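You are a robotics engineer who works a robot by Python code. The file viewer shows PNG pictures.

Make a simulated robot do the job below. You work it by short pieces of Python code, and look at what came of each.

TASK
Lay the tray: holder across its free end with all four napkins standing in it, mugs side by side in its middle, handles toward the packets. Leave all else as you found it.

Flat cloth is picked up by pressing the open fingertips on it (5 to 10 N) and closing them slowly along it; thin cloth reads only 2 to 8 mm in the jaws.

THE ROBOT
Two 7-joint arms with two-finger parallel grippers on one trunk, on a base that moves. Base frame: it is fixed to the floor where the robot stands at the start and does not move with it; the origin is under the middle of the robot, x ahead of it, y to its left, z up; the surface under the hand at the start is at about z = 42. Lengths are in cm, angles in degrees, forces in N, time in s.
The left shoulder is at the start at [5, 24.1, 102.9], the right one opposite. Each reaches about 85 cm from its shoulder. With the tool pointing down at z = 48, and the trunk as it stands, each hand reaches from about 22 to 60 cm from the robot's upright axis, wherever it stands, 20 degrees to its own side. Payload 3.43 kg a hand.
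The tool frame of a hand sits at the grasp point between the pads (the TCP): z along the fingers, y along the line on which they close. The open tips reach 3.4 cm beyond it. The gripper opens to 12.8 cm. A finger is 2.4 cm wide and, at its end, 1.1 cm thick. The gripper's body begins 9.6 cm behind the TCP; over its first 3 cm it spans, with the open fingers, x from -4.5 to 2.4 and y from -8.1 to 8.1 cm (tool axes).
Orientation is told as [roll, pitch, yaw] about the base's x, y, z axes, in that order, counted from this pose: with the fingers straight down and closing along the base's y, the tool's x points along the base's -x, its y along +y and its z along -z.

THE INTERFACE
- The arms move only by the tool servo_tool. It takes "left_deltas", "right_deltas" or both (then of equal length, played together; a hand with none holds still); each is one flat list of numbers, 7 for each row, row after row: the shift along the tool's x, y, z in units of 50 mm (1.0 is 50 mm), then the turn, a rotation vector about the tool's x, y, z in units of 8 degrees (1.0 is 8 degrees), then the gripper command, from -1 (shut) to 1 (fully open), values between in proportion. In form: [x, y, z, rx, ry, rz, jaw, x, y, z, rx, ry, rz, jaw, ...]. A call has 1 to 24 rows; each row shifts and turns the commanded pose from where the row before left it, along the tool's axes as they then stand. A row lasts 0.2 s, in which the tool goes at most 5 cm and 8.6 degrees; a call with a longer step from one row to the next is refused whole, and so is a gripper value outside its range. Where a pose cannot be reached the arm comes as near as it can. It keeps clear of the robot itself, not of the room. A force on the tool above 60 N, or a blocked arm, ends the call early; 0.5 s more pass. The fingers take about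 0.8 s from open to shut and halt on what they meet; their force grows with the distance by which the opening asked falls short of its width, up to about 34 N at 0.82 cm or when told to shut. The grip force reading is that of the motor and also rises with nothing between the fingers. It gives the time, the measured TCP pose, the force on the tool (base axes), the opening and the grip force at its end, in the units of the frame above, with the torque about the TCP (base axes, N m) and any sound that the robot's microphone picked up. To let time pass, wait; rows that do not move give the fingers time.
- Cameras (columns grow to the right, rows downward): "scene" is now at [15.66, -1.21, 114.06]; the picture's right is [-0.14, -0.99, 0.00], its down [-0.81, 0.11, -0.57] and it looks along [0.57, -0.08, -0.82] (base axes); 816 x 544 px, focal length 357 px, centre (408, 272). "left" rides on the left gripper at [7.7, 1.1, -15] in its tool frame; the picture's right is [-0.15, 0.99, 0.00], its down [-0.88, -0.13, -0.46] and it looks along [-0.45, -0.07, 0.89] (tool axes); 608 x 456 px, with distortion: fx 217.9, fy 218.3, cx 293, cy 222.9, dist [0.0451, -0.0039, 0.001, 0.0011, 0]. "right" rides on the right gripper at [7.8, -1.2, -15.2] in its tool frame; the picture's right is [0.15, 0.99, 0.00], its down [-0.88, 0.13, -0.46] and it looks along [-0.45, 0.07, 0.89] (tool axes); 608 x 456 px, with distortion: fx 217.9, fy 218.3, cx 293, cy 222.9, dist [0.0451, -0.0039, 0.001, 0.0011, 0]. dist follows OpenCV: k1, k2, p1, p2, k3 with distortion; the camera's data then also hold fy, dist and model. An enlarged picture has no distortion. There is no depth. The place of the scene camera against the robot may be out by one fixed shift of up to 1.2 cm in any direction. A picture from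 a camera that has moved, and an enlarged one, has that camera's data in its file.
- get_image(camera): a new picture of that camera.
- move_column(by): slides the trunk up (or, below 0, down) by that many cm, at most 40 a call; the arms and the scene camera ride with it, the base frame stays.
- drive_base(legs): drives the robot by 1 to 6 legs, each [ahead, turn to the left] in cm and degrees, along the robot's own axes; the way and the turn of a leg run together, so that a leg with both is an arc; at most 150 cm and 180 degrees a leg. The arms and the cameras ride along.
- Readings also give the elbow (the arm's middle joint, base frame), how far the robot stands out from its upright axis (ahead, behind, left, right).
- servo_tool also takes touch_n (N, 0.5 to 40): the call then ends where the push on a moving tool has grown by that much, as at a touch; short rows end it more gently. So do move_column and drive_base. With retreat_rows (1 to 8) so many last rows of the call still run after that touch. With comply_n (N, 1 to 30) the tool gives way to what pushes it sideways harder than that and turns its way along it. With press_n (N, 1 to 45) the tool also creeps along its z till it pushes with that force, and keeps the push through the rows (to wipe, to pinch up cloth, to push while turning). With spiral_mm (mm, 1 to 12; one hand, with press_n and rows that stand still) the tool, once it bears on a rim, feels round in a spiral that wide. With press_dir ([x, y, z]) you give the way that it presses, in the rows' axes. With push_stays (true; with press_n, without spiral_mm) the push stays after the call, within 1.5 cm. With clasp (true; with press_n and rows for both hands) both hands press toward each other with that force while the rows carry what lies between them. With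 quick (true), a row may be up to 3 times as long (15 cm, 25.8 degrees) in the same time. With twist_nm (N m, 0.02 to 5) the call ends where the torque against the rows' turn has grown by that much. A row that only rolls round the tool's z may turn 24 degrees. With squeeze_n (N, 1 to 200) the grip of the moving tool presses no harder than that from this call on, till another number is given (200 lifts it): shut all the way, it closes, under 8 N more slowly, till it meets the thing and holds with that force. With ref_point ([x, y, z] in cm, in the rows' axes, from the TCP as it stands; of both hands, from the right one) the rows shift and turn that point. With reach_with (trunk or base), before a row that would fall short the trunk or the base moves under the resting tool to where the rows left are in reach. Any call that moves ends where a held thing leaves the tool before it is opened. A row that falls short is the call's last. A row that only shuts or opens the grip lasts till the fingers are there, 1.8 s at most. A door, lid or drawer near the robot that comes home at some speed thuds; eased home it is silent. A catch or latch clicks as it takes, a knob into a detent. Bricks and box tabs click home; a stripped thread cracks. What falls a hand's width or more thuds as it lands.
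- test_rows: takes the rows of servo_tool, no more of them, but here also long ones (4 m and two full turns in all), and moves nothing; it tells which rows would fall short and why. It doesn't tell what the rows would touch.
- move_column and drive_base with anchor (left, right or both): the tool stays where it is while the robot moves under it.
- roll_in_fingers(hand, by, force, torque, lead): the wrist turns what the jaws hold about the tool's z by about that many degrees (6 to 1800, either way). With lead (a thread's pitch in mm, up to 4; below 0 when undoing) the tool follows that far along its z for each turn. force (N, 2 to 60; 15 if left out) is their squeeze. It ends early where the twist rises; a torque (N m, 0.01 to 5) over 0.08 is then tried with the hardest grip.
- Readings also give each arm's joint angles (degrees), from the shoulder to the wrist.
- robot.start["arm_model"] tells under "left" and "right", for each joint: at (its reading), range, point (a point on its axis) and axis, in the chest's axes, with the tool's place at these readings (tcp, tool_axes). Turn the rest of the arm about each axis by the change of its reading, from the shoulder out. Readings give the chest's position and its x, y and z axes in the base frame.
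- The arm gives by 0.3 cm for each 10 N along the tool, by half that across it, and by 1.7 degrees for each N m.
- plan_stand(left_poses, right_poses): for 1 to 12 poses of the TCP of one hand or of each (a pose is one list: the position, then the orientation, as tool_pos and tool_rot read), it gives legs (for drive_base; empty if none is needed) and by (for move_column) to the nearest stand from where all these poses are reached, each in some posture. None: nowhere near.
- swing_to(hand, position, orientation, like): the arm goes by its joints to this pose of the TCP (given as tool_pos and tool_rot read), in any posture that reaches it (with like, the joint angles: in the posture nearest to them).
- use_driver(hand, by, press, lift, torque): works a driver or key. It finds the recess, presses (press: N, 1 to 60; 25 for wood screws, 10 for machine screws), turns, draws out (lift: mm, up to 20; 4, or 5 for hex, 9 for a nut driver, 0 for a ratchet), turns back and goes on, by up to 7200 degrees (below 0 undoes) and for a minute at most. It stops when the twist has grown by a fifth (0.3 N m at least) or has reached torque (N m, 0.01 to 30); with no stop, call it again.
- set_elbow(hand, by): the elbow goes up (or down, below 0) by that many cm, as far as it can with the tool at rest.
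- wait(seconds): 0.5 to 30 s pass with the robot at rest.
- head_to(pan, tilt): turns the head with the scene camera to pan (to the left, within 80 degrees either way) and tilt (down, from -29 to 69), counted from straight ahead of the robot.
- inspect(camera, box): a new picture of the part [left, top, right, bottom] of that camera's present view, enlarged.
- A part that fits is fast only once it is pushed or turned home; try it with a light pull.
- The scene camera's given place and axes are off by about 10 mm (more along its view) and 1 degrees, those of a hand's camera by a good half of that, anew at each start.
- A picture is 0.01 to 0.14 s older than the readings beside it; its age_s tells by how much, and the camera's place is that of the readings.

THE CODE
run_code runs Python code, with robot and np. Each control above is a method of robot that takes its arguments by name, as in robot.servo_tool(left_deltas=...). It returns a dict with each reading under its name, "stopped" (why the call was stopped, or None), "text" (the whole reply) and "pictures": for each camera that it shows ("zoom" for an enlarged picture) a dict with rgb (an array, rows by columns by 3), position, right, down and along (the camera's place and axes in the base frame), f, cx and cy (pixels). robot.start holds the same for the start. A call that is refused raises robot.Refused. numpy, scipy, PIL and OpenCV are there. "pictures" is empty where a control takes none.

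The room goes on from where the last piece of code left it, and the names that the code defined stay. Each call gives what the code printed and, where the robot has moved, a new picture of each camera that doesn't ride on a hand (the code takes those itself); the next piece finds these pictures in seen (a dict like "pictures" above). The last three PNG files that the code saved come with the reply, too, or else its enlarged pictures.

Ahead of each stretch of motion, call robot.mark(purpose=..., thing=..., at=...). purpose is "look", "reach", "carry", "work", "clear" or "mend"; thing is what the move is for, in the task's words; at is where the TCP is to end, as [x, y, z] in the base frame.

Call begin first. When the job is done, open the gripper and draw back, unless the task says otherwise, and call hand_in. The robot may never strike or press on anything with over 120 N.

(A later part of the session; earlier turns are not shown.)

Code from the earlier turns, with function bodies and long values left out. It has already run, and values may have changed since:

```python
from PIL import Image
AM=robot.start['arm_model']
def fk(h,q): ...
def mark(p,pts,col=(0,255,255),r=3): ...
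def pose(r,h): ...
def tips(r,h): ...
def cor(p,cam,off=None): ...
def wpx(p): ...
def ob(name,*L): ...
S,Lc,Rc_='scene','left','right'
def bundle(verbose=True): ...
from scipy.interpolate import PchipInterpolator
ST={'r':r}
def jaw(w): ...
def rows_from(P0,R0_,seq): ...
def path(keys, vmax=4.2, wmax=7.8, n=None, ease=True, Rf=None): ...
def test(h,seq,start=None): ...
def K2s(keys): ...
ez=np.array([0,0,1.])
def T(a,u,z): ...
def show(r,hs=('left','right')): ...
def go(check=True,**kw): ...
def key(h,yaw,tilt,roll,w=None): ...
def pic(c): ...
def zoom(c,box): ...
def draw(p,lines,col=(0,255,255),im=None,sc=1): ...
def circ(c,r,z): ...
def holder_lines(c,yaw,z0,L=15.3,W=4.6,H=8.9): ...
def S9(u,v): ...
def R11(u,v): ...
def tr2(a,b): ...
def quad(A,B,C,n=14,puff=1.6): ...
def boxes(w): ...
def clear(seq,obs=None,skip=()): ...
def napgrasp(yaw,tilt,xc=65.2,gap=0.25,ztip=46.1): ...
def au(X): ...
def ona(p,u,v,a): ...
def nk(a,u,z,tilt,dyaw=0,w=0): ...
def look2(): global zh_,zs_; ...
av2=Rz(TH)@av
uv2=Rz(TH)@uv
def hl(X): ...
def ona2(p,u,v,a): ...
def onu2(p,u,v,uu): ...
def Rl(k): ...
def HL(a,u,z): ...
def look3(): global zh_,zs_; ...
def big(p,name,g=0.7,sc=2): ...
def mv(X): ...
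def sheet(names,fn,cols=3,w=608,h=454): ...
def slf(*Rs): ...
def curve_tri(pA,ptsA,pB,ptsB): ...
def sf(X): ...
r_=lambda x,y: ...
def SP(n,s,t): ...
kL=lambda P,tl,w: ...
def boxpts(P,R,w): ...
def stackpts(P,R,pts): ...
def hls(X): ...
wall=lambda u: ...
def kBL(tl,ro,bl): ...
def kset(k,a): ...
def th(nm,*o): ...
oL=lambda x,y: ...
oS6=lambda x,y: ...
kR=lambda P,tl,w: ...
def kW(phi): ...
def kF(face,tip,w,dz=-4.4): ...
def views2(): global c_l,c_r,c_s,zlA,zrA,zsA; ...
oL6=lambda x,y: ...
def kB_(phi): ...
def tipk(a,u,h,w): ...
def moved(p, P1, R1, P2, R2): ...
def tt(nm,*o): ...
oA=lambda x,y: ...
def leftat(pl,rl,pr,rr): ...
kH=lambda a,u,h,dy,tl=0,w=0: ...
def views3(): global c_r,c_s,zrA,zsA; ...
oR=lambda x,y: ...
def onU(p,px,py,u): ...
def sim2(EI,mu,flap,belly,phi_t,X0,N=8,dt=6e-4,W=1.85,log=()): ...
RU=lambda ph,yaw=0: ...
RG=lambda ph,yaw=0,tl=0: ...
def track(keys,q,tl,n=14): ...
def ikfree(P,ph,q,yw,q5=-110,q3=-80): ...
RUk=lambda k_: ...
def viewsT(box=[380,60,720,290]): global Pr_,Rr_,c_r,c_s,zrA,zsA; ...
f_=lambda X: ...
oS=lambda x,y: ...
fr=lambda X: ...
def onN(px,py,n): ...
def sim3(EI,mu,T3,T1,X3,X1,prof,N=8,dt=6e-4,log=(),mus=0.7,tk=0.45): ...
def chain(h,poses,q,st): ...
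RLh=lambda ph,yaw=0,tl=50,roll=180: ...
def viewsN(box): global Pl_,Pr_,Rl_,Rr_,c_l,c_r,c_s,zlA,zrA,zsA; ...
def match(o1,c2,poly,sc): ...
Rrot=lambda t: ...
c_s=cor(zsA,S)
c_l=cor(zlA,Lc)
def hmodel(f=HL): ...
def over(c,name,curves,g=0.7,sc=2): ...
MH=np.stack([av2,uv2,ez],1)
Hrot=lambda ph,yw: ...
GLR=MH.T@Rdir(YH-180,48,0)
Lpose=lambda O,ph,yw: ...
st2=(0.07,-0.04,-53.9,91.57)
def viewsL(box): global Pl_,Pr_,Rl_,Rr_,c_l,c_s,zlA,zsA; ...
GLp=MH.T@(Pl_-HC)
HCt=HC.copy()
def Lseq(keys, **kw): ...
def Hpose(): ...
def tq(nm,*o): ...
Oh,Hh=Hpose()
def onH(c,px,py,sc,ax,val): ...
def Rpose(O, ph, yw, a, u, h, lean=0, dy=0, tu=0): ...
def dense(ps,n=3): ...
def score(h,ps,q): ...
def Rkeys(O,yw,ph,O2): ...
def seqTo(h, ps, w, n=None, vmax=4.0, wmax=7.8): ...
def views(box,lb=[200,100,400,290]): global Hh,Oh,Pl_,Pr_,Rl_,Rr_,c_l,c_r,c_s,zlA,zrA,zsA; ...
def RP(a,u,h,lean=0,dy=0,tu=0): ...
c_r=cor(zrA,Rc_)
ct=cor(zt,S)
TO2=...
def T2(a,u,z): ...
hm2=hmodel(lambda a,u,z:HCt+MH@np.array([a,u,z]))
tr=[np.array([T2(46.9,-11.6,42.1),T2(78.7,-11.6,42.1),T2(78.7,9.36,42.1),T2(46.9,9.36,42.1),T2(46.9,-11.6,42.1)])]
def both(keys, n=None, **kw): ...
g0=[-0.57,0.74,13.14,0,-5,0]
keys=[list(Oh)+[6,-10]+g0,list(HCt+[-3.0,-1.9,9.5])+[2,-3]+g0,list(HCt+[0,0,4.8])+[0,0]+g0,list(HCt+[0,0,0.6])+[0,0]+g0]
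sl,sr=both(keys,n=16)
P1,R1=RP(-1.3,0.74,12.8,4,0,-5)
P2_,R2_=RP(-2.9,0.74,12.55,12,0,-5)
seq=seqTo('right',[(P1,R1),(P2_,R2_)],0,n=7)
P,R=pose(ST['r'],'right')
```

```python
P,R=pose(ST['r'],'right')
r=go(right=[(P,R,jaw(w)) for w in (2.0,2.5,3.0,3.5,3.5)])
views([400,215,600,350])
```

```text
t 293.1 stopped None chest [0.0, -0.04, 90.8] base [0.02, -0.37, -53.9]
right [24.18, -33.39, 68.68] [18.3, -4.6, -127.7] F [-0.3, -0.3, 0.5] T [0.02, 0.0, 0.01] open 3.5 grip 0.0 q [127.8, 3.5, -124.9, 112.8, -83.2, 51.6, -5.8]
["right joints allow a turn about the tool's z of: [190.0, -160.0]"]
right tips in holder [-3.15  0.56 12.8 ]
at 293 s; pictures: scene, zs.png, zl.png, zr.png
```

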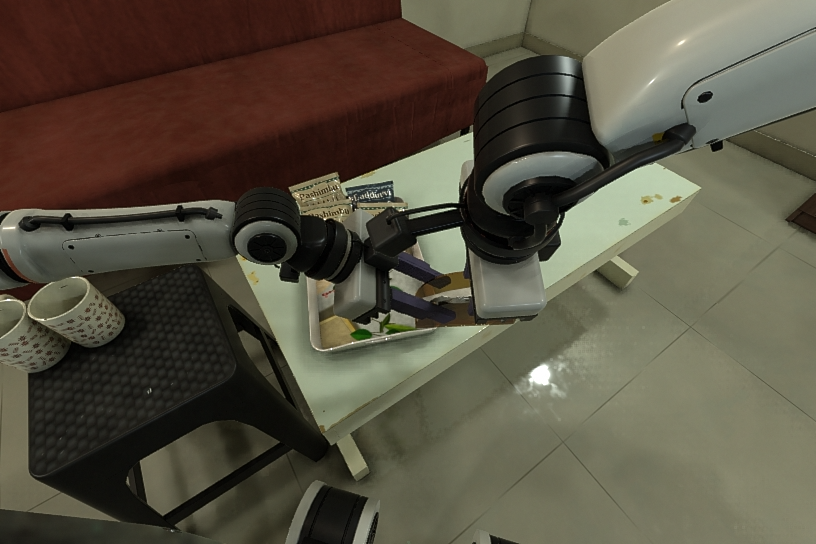

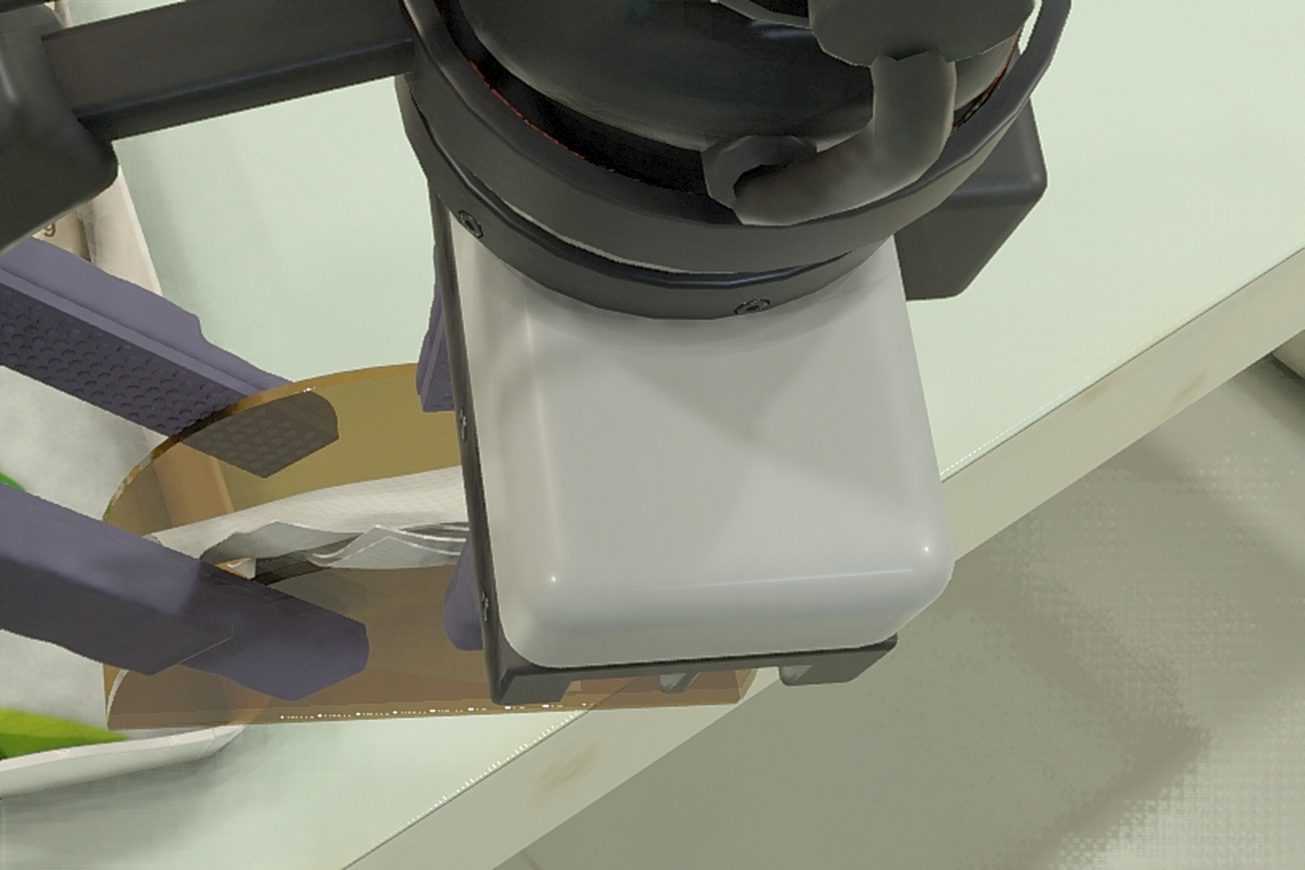

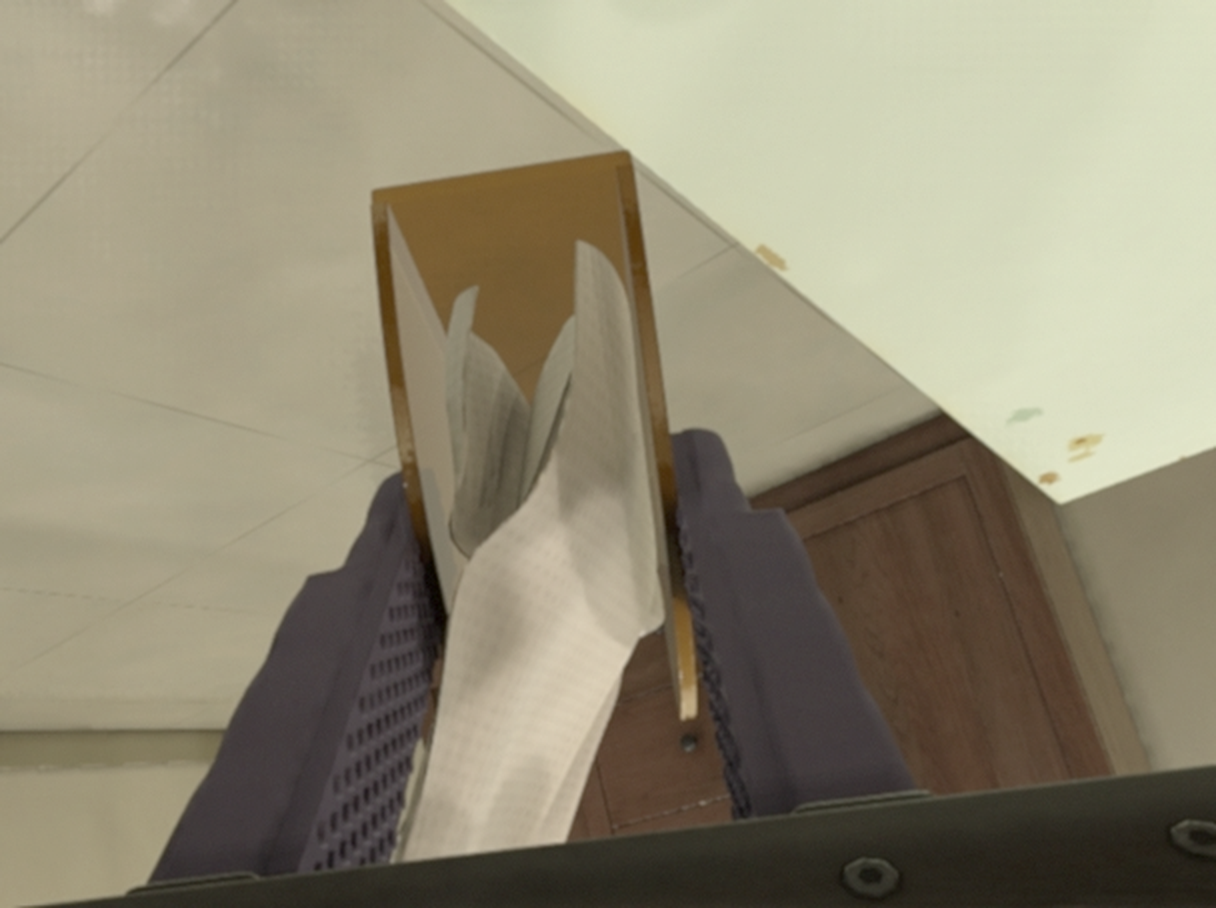

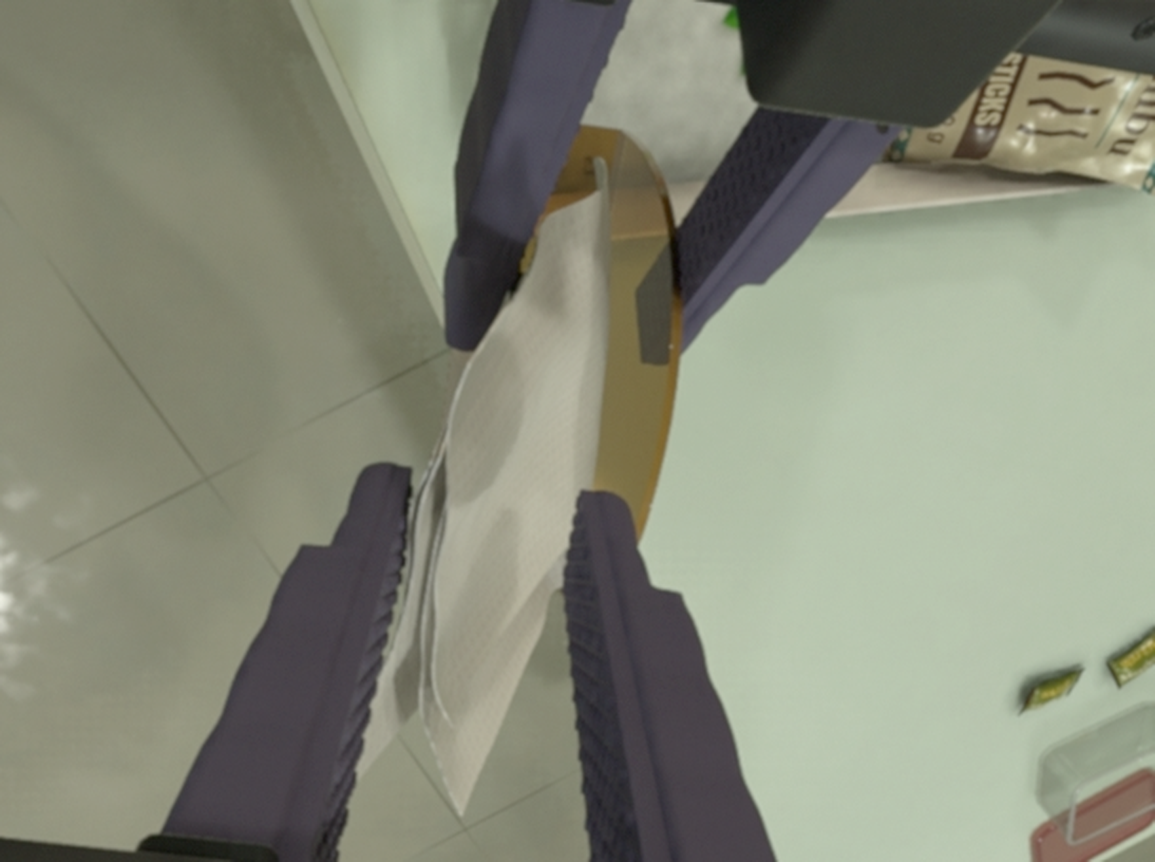

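```python
views([400,215,600,350])
for a in (-4,-4.5,-5,-5.5):
    print(a,onH(c_s,275,520,1.6,0,a),onH(c_s,378,526,1.6,0,a),onH(c_s,465,545,1.6,0,a),'|',onH(c_r,462,815,1.9,0,a),onH(c_r,455,725,1.9,0,a))
z1=zoom('right',[240,150,340,290]); big(z1,'a1.png',0.7,2)
z2=zoom('left',[230,130,350,300]); big(z2,'a2.png',0.7,2)
z3=zoom('scene',[415,270,485,320]); big(z3,'a3.png',0.7,1.5)
```

```text
right tips in holder [-3.15  0.56 12.8 ]
-4 [-4.    5.43 14.11] [-4.    3.5  13.71] [-4.    1.74 12.79] | [-4.   -3.85 17.03] [-4.   -2.95 15.27]
-4.5 [-4.5   5.57 15.06] [-4.5   3.69 14.67] [-4.5   1.97 13.77] | [-4.5  -1.94 18.79] [-4.5  -1.16 17.26]
-5 [-5.    5.71 16.01] [-5.    3.87 15.62] [-5.    2.21 14.76] | [-5.   -0.04 20.55] [-5.    0.63 19.24]
-5.5 [-5.5   5.85 16.96] [-5.5   4.06 16.58] [-5.5   2.44 15.74] | [-5.5   1.86 22.31] [-5.5   2.41 21.23]
at 293 s; pictures: a1.png, a2.png, a3.png
```

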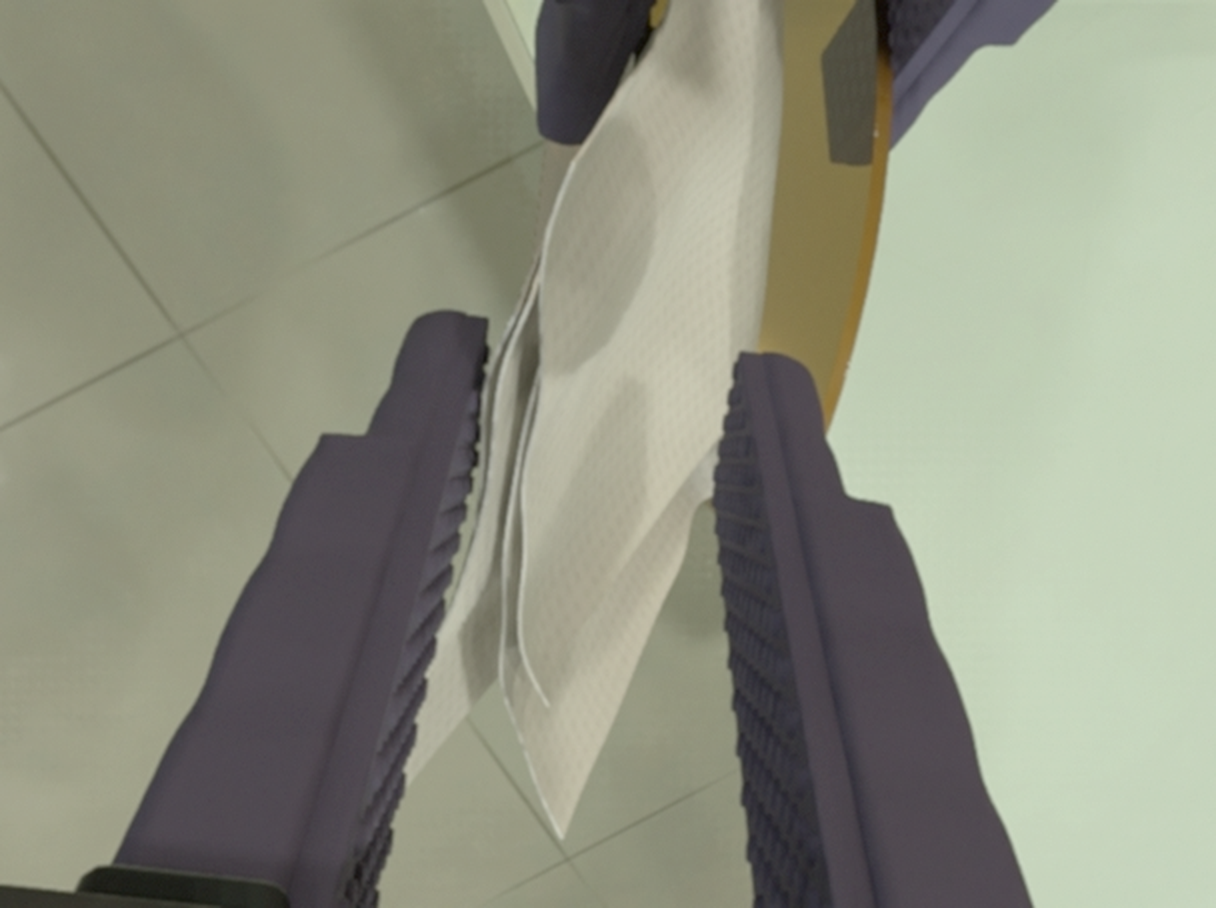

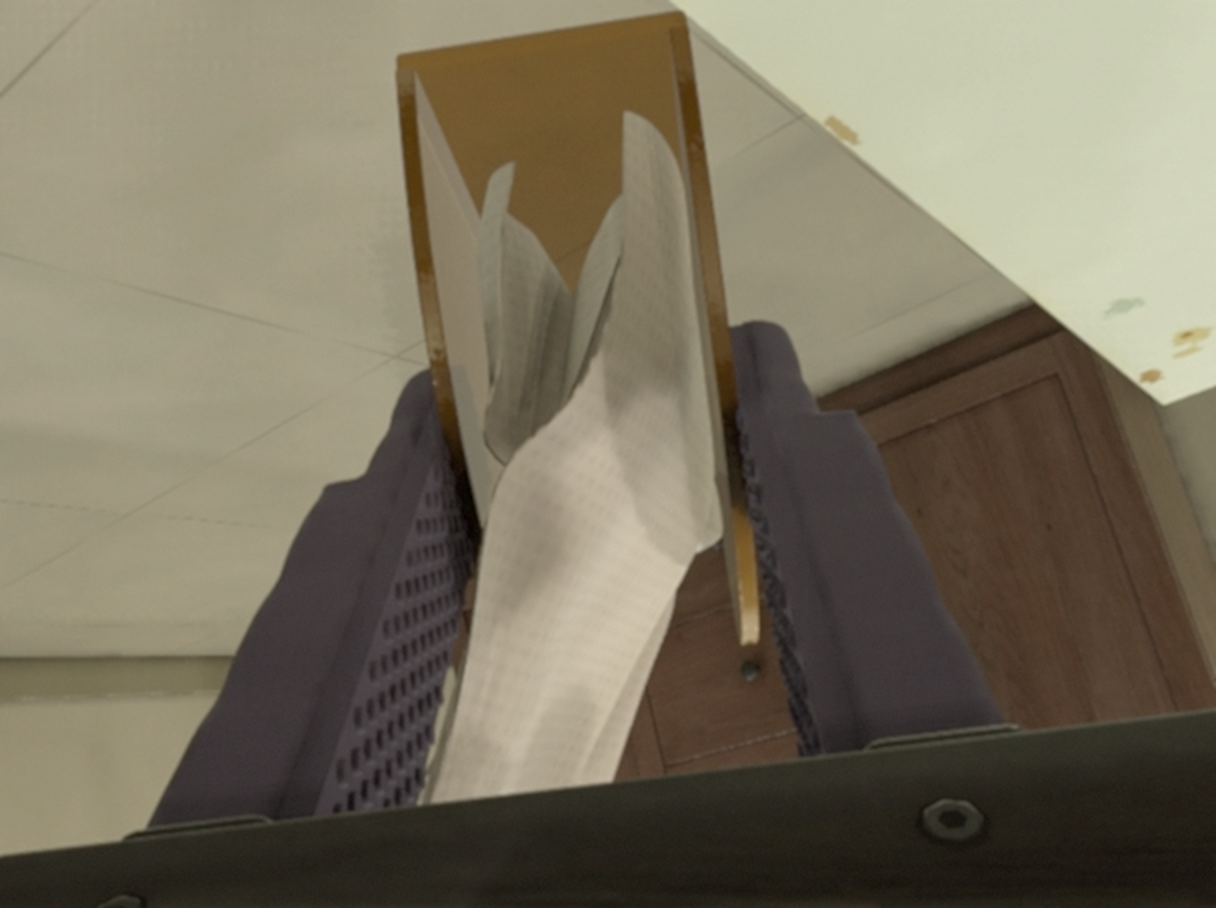

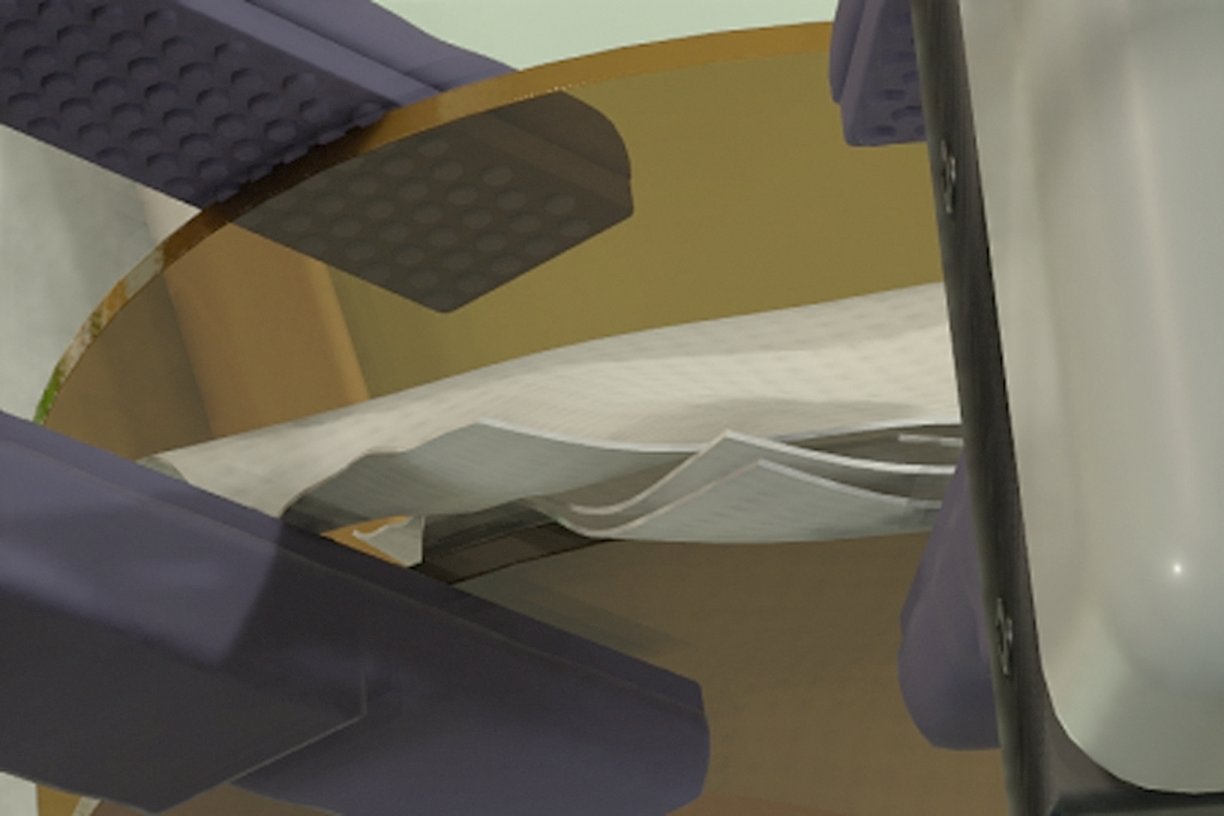

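```python
P,R=pose(ST['r'],'right')
Pa,Ra=RP(-4.0,0.5,16.0,10,0,-5); Pb,Rb=RP(-4.2,-7,20.5,2,0,-3)
robot.mark(purpose='clear',thing='napkins',at=Pb.round(1).tolist())
seq=seqTo('right',[(Pa,Ra),(Pb,Rb)],[3.5,4.5,5],n=8)
r=go(right=seq)
views([400,215,600,350])
```

```text
t 295.1 stopped None chest [0.01, -0.04, 90.82] base [0.02, -0.37, -53.9]
right [18.54, -38.7, 76.14] [8.3, -2.5, -126.7] F [1.1, -0.2, 0.8] T [-0.05, -0.02, -0.01] open 4.98 grip 0.1 q [130.7, 22.2, -119.9, 109.8, -65.6, 66.3, -32.7]
["right joints allow a turn about the tool's z of: [230.0, -140.0]"]
right tips in holder [-4.31 -6.88 20.34]
at 295 s; pictures: scene, zs.png, zl.png, zr.png
```

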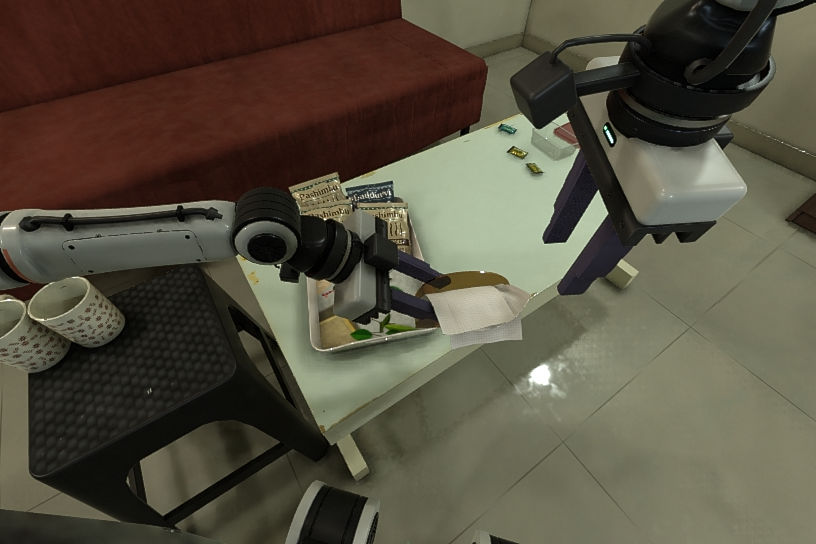

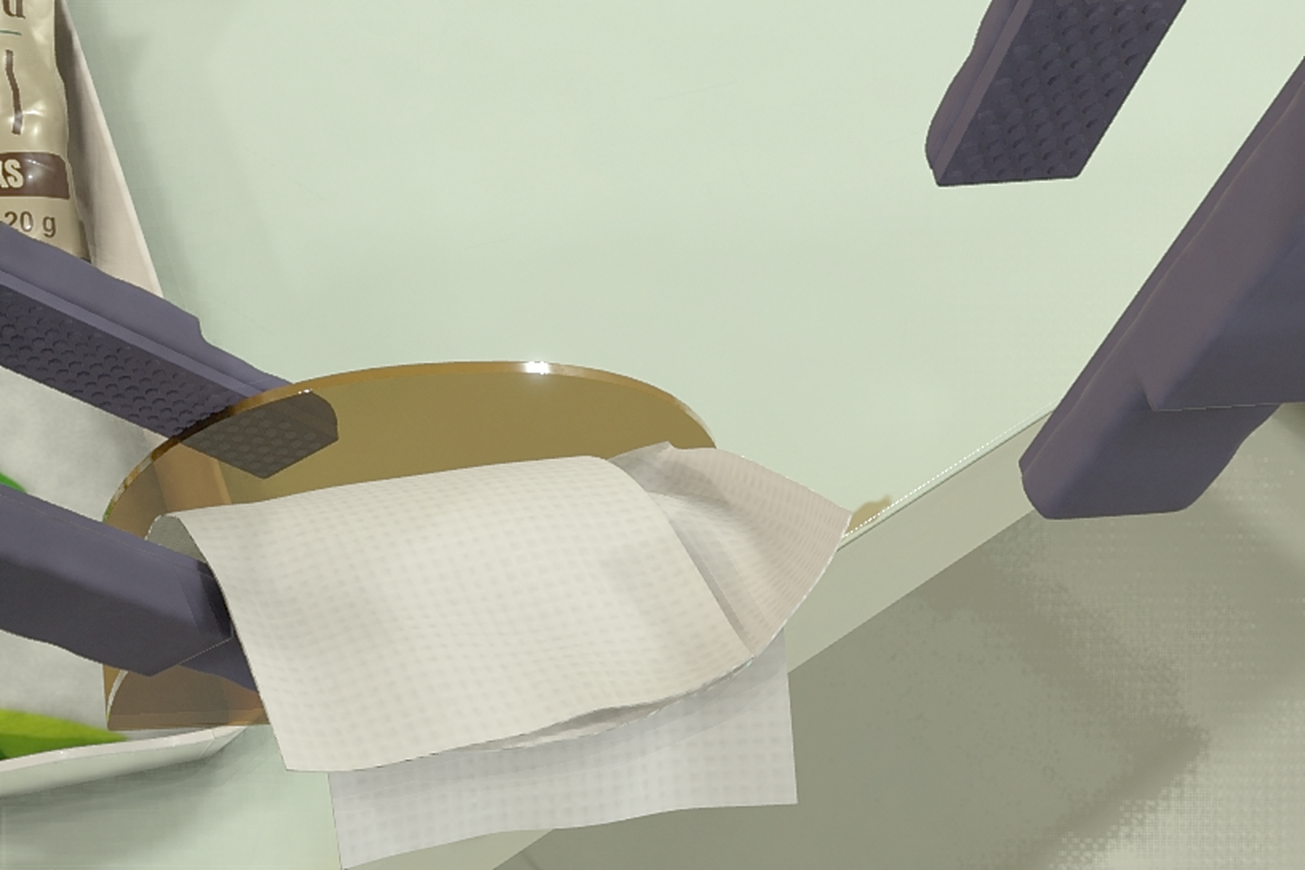

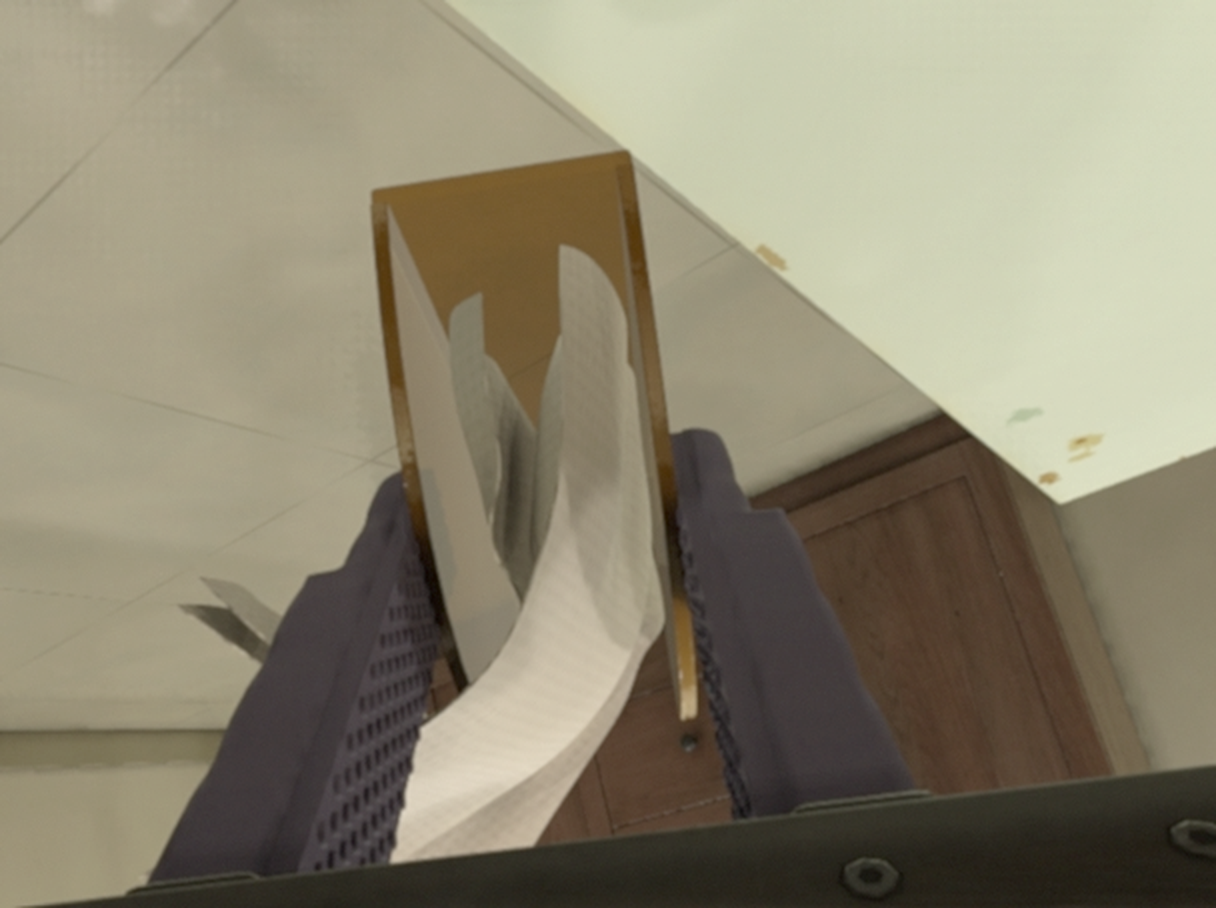

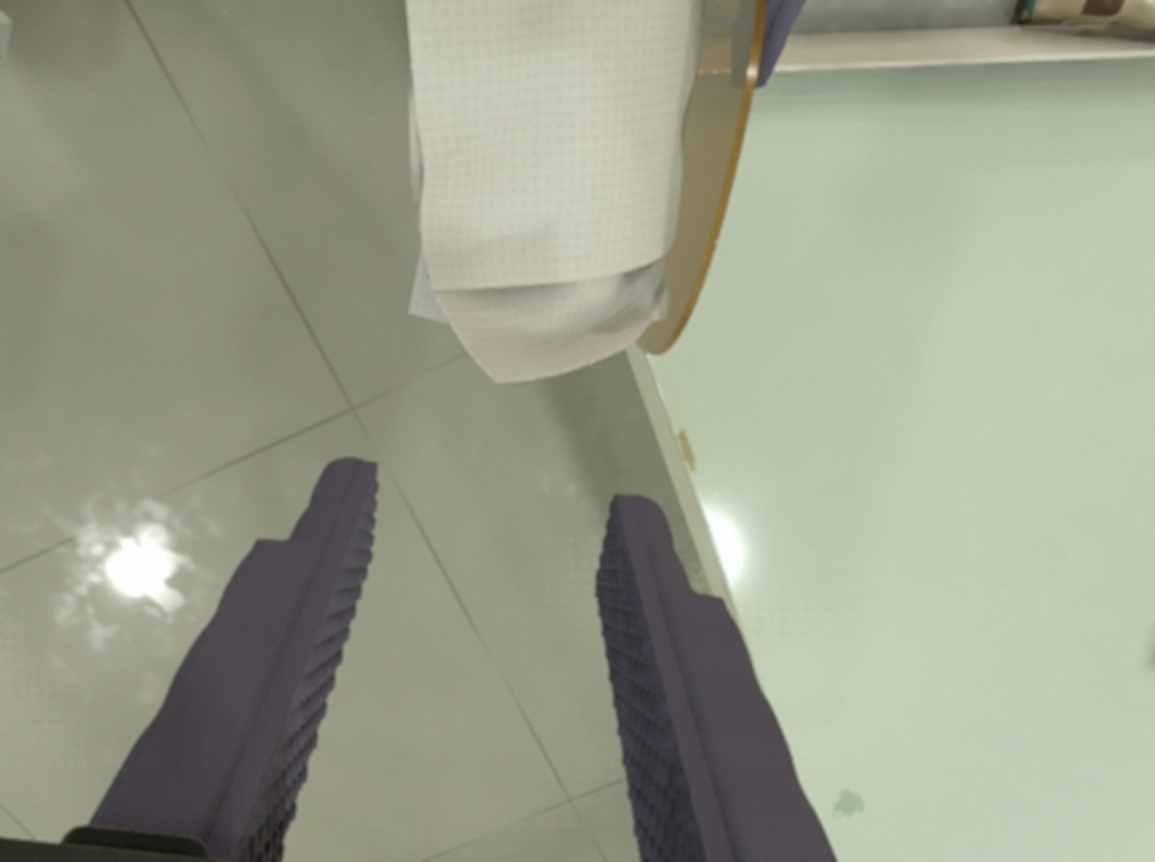

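```python
views([400,240,580,360],[170,100,400,300])
zrA=zoom('right',[220,0,400,200]); big(zrA,'zr.png',0.7,1.9); c_r=cor(zrA,Rc_)
```

```text
right tips in holder [-4.31 -6.88 20.34]
at 295 s; pictures: zs.png, zl.png, zr.png
```

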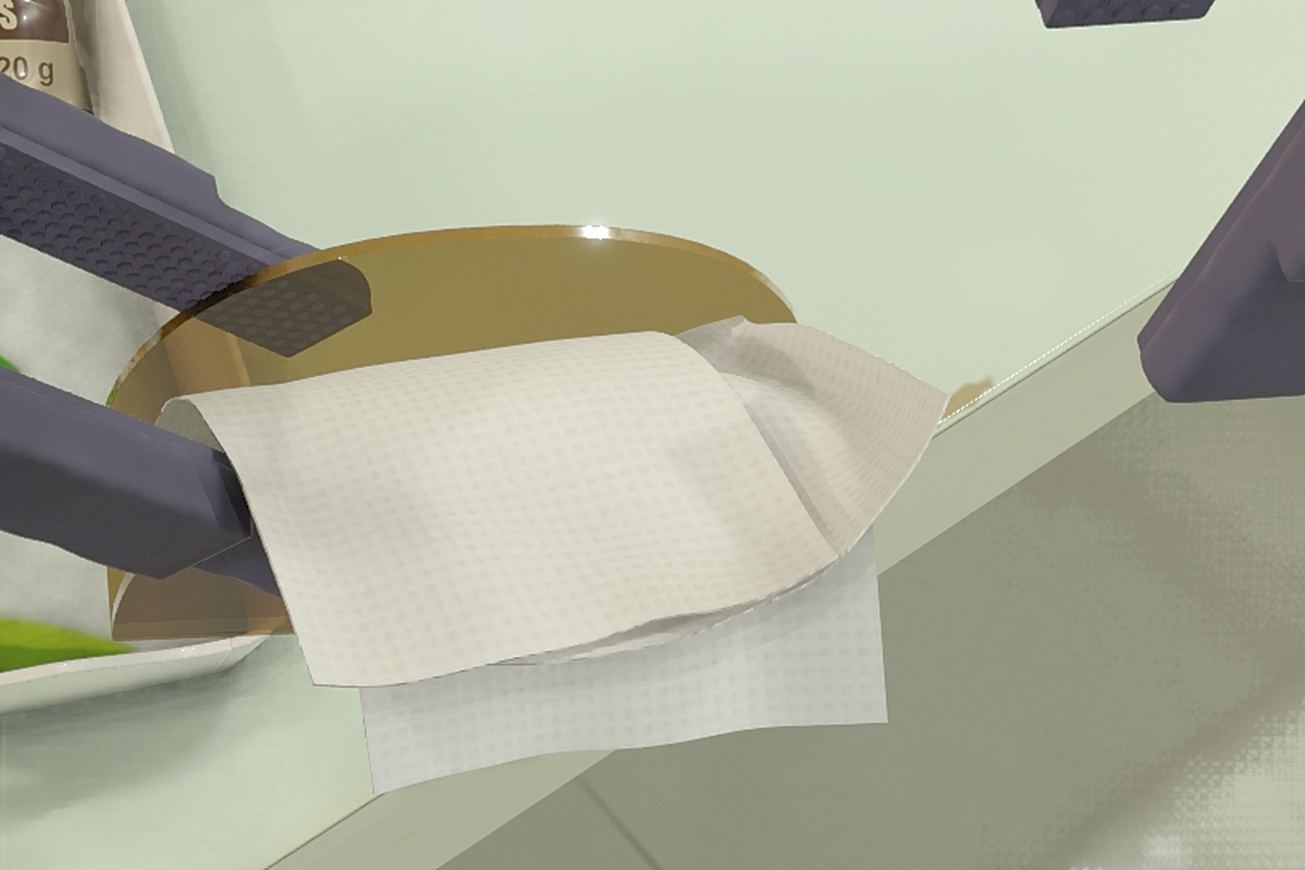

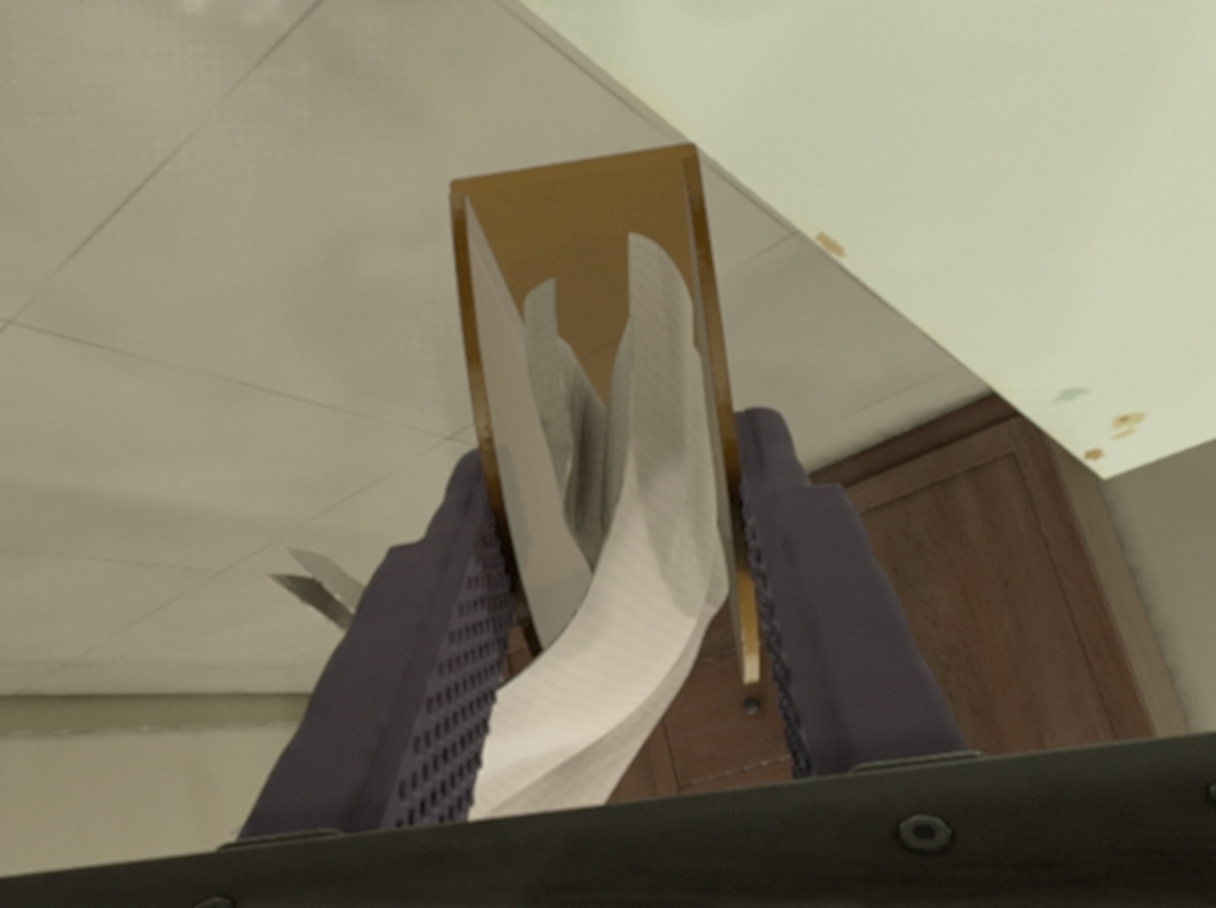

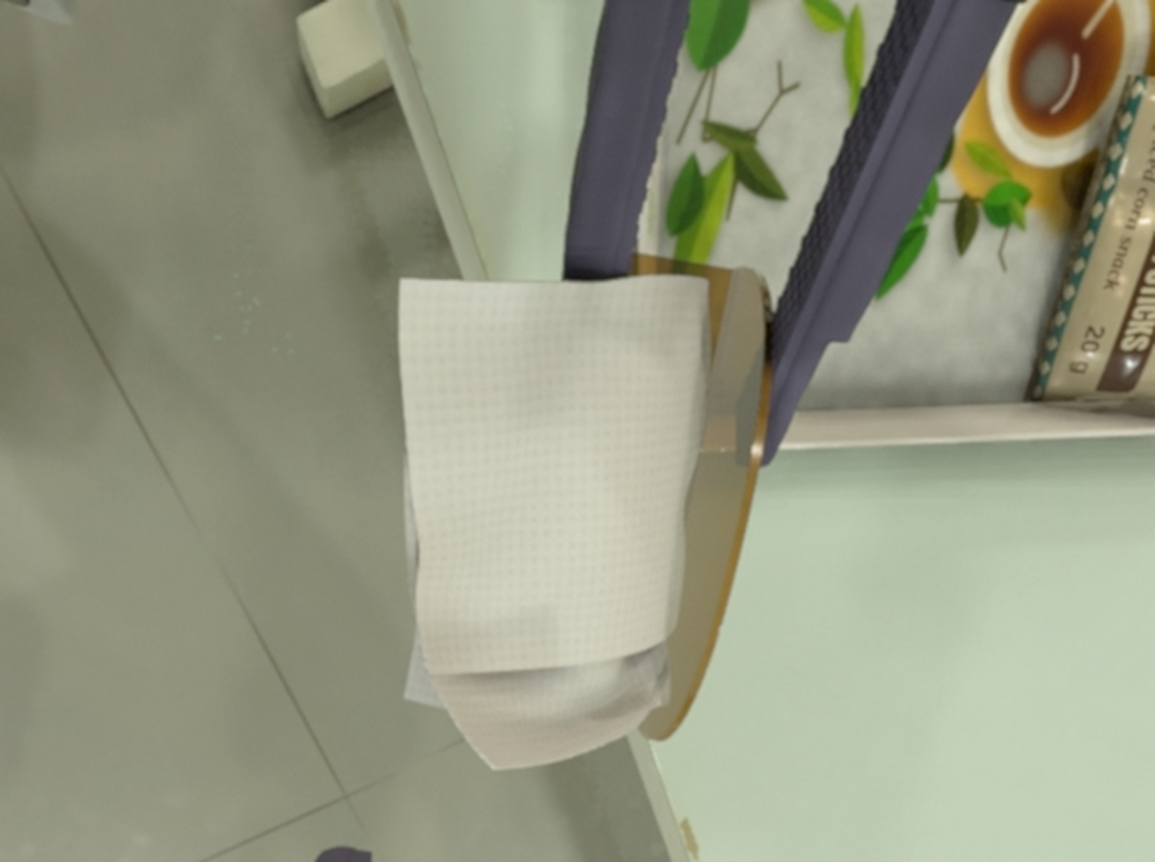

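```python
tq('far +u',oS(315,685),oR(401,279))
tq('far -u',oS(842,555),oR(428,672))
tq('2nd -u',oS(948,395),oR(495,770))
tq('near -u',oS(887,722),oR(405,698))
tq('near -u L1',oS(887,722),oL(288,549)); tq('near -u L2',oS(887,722),oL(269,574))
tq('near +u L1',oS(374,794),oL(288,549)); tq('near +u L2',oS(374,794),oL(269,574))
tq('far foot +u',oL(629,233),oL(629,233)) if False else None
for nm,p in (('far foot +u',(629,233)),('near foot +u',(554,277)),('2',(560,337)),('3',(630,315))): print(nm,onH(c_l,*p,2,2,0.35))
```

```text
far +u [-7.74  5.11 11.19] [0.21, 0.21]
far -u [-6.23 -3.61 12.2 ] [0.12, 0.12]
2nd -u [-4.16 -5.47 13.78] [0.2, 0.2]
near -u [-6.99 -5.9   6.41] [0.17, 0.17]
near -u L1 [-8.49 -4.86  4.18] [2.57, 2.57]
near -u L2 [-8.84 -4.51  5.  ] [2.63, 2.63]
near +u L1 [-7.34  3.54  5.34] [0.17, 0.17]
near +u L2 [-7.61  3.68  5.92] [0.08, 0.08]
far foot +u [0.94 5.31 0.35]
near foot +u [-0.84  4.12  0.35]
2 [-1.2   1.46  0.35]
3 [0.57 1.99 0.35]
at 295 s; pictures: none, as the robot has not moved
```

```python
from scipy.optimize import minimize
from PIL import ImageDraw
LN=15.4;NS=22;ds=LN/NS;WI=1.9;HW=8.9
def shape_(x):
    th=x[2:]; return np.vstack([x[:2],x[:2]+np.cumsum(ds*np.c_[np.sin(th),np.cos(th)],0)])
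def en(x,c,foot=None,tilt=0,kap=0,clamp=None):
    p=shape_(x); th=x[2:]; m=(p[1:]+p[:-1])/2
    E=0.5*c**3*(((np.diff(th)/ds)-kap)**2).sum()*ds+ds*(m[:,1]*np.cos(tilt)+m[:,0]*np.sin(tilt)).sum()
    t=np.linspace(0,1,6)[:-1]; q=np.vstack([p[:-1]+(p[1:]-p[:-1])*s for s in t]+[p[-1:]]); K=300
    E+=K*(np.minimum(q[:,1],0)**2).sum()
    for s in (-1,1):
        cx=s*(WI+0.35); d=np.hypot(q[:,0]-cx,np.maximum(q[:,1]-(HW-0.35),0)); E+=K*(np.minimum(d-0.35,0)**2).sum()
        E+=K*((np.maximum(s*q[:,0]-WI,0)*(q[:,1]<4))**2).sum()*0
    if foot is not None: E+=K*(p[0,0]-foot)**2
    if clamp is not None: i,a,h,an=clamp; E+=K*((p[i]-[a,h])**2).sum()+K*((th[i:]-an)**2).sum()
    return E
def init(pts):
    pts=np.array(pts,float); s=np.r_[0,np.cumsum(np.linalg.norm(np.diff(pts,axis=0),axis=1))]; f=PchipInterpolator(s,pts); ss=np.linspace(0,s[-1],400);Q=f(ss)
    c_=np.r_[0,np.cumsum(np.linalg.norm(np.diff(Q,axis=0),axis=1))]; p=f(np.interp(np.arange(NS+1)*ds,c_,ss)); d=np.diff(p,axis=0); return np.r_[p[0],np.unwrap(np.arctan2(d[:,0],d[:,1]))]
def relax(x,c,**kw):
    for it in range(12):
        x=minimize(lambda y:en(y,c,**kw),x,method='L-BFGS-B',bounds=[(v-0.08,v+0.08) for v in x],options=dict(maxiter=60)).x
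    return x
def plot(res,name):
    im=Image.new('RGB',(300*min(4,len(res)),330*((len(res)+3)//4)),'white');d=ImageDraw.Draw(im)
    for i,(lb,x) in enumerate(res):
        ox,oy=300*(i%4)+190,330*(i//4)+315;F=lambda p:[(ox+20*a,oy-20*h) for a,h in p]
        d.line(F([(-WI,HW),(-WI,0),(WI,0),(WI,HW)]),fill='orange',width=3);d.line(F(shape_(x)),fill='black',width=2);d.text((ox-180,oy-305),lb,fill='blue')
    im.save(name)
import time;t0=time.time();res=[]
x0=init([(-1.8,0),(0.6,1.2),(1.8,4),(1.2,6.8),(-1.9,9.2),(-5,11)])
for c in (2.7,3.5):
    for ft in (None,-1.0,0.0,1.0):
        x=x0 if ft is None else init([(ft,0),(1.2,1.5),(1.8,4),(1.2,6.8),(-1.9,9.2),(-7,11)])
        x=relax(x,c,foot=ft); res.append((f'c {c} foot {ft} end {shape_(x)[-1].round(1)}',x))
        if time.time()-t0>80: break
plot(res,'m.png');print(time.time()-t0)
```

```text
9.878348350524902
at 295 s; pictures: m.png
```

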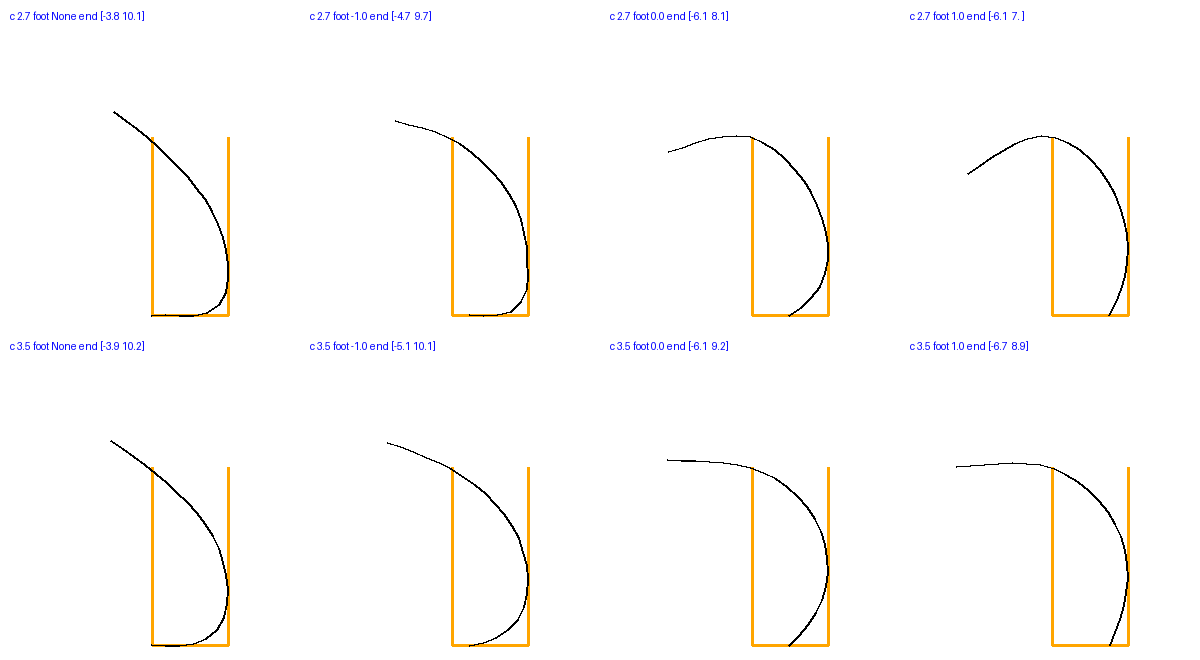

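```python
print(AM['right']['range']); print('left TCP in holder',GLp.round(2),GLR.round(2))
def SP(a,h,u,el,be,O=None,H=None):
    # fingertips' middle at (a,u,h) of the holder; sheet runs toward its top edge along el (0: level to the near side, 90: up); be: tool turned from along u toward the feet
    O=Oh if O is None else O; H=Hh if H is None else H
    e=np.radians(el);b=np.radians(be); s=np.array([-np.cos(e),0,np.sin(e)]); U=np.array([0,1.,0])
    z=np.cos(b)*U-np.sin(b)*s; x=np.cos(b)*s+np.sin(b)*U; R=H@np.c_[x,np.cross(z,x),z]
    return O+H@np.array([a,u,h])-3.4*R[:,2],R
q0=ST['r']['right_joint angles']
for be in (0,20,40,60):
    print('beta',be)
    chain('right',[SP(-1.5,14,0.5,90,be),SP(-5,12.5,0.5,45,be),SP(-6.4,10,0.5,0,be),SP(-7,8.5,0.5,-25,be)],q0,st2)
```

```text
[[-66.0, 170.0], [-23.0, 147.0], [-147.0, 147.0], [2.0, 144.0], [-164.0, 164.0], [-115.0, 115.0], [-172.0, 172.0]]
left TCP in holder [0.   5.31 7.06] [[-0.    1.    0.  ]
 [ 0.67  0.   -0.74]
 [-0.74  0.   -0.67]]
beta 0
    [24.0, -38.0, 67.0] [57.0, 34.0, -80.0, 67.0, -16.0, 74.0, -116.0] 0.0 [-16.0, -46.0, 77.0]
    [21.0, -36.0, 65.0] [47.0, 37.0, -71.0, 73.0, -24.0, 74.0, -159.0] 0.0 [-19.0, -44.0, 75.0]
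    [20.0, -35.0, 62.0] [17.0, -0.0, 6.0, 83.0, -90.0, 112.0, -170.0] 4.66 [-10.0, -27.0, 63.0]
    [20.0, -35.0, 61.0] [15.0, -1.0, 7.0, 100.0, -90.0, 113.0, -170.0] 14.08 [-10.0, -26.0, 62.0]
beta 20
    [24.0, -38.0, 68.0] [71.0, 41.0, -90.0, 84.0, -28.0, 59.0, -101.0] 0.0 [-18.0, -48.0, 84.0]
    [21.0, -35.0, 66.0] [48.0, 52.0, -74.0, 100.0, -31.0, 43.0, -150.0] 0.0 [-26.0, -45.0, 78.0]
    [20.0, -34.0, 62.0] [3.0, 0.0, 7.0, 99.0, -90.0, 94.0, -170.0] 3.64 [-15.0, -21.0, 61.0]
    [19.0, -34.0, 60.0] [3.0, 0.0, 7.0, 109.0, -90.0, 94.0, -170.0] 14.65 [-15.0, -21.0, 61.0]
beta 40
    [24.0, -37.0, 69.0] [89.0, 41.0, -102.0, 95.0, -44.0, 50.0, -79.0] 0.0 [-17.0, -49.0, 91.0]
    [20.0, -34.0, 66.0] [70.0, 60.0, -100.0, 122.0, -66.0, 10.0, -109.0] 0.0 [-28.0, -46.0, 85.0]
    [19.0, -33.0, 62.0] [60.0, 51.0, -118.0, 107.0, -120.0, -44.0, -104.0] 0.0 [-25.0, -46.0, 80.0]
    [19.0, -33.0, 60.0] [50.0, 40.0, -116.0, 85.0, -131.0, -68.0, -114.0] 0.0 [-21.0, -44.0, 75.0]
beta 60
    [25.0, -36.0, 70.0] [106.0, 32.0, -113.0, 101.0, -58.0, 48.0, -55.0] 0.0 [-13.0, -48.0, 98.0]
    [21.0, -33.0, 67.0] [59.0, 56.0, -87.0, 138.0, -157.0, 40.0, -21.0] 0.01 [-27.0, -46.0, 82.0]
    [19.0, -32.0, 62.0] [-12.0, 38.0, -41.0, 115.0, -162.0, -15.0, -92.0] 0.0 [-33.0, -26.0, 67.0]
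    [19.0, -32.0, 59.0] [1.0, 31.0, -55.0, 86.0, -162.0, -55.0, -104.0] 0.0 [-27.0, -28.0, 64.0]
at 295 s; pictures: none, as the robot has not moved
```

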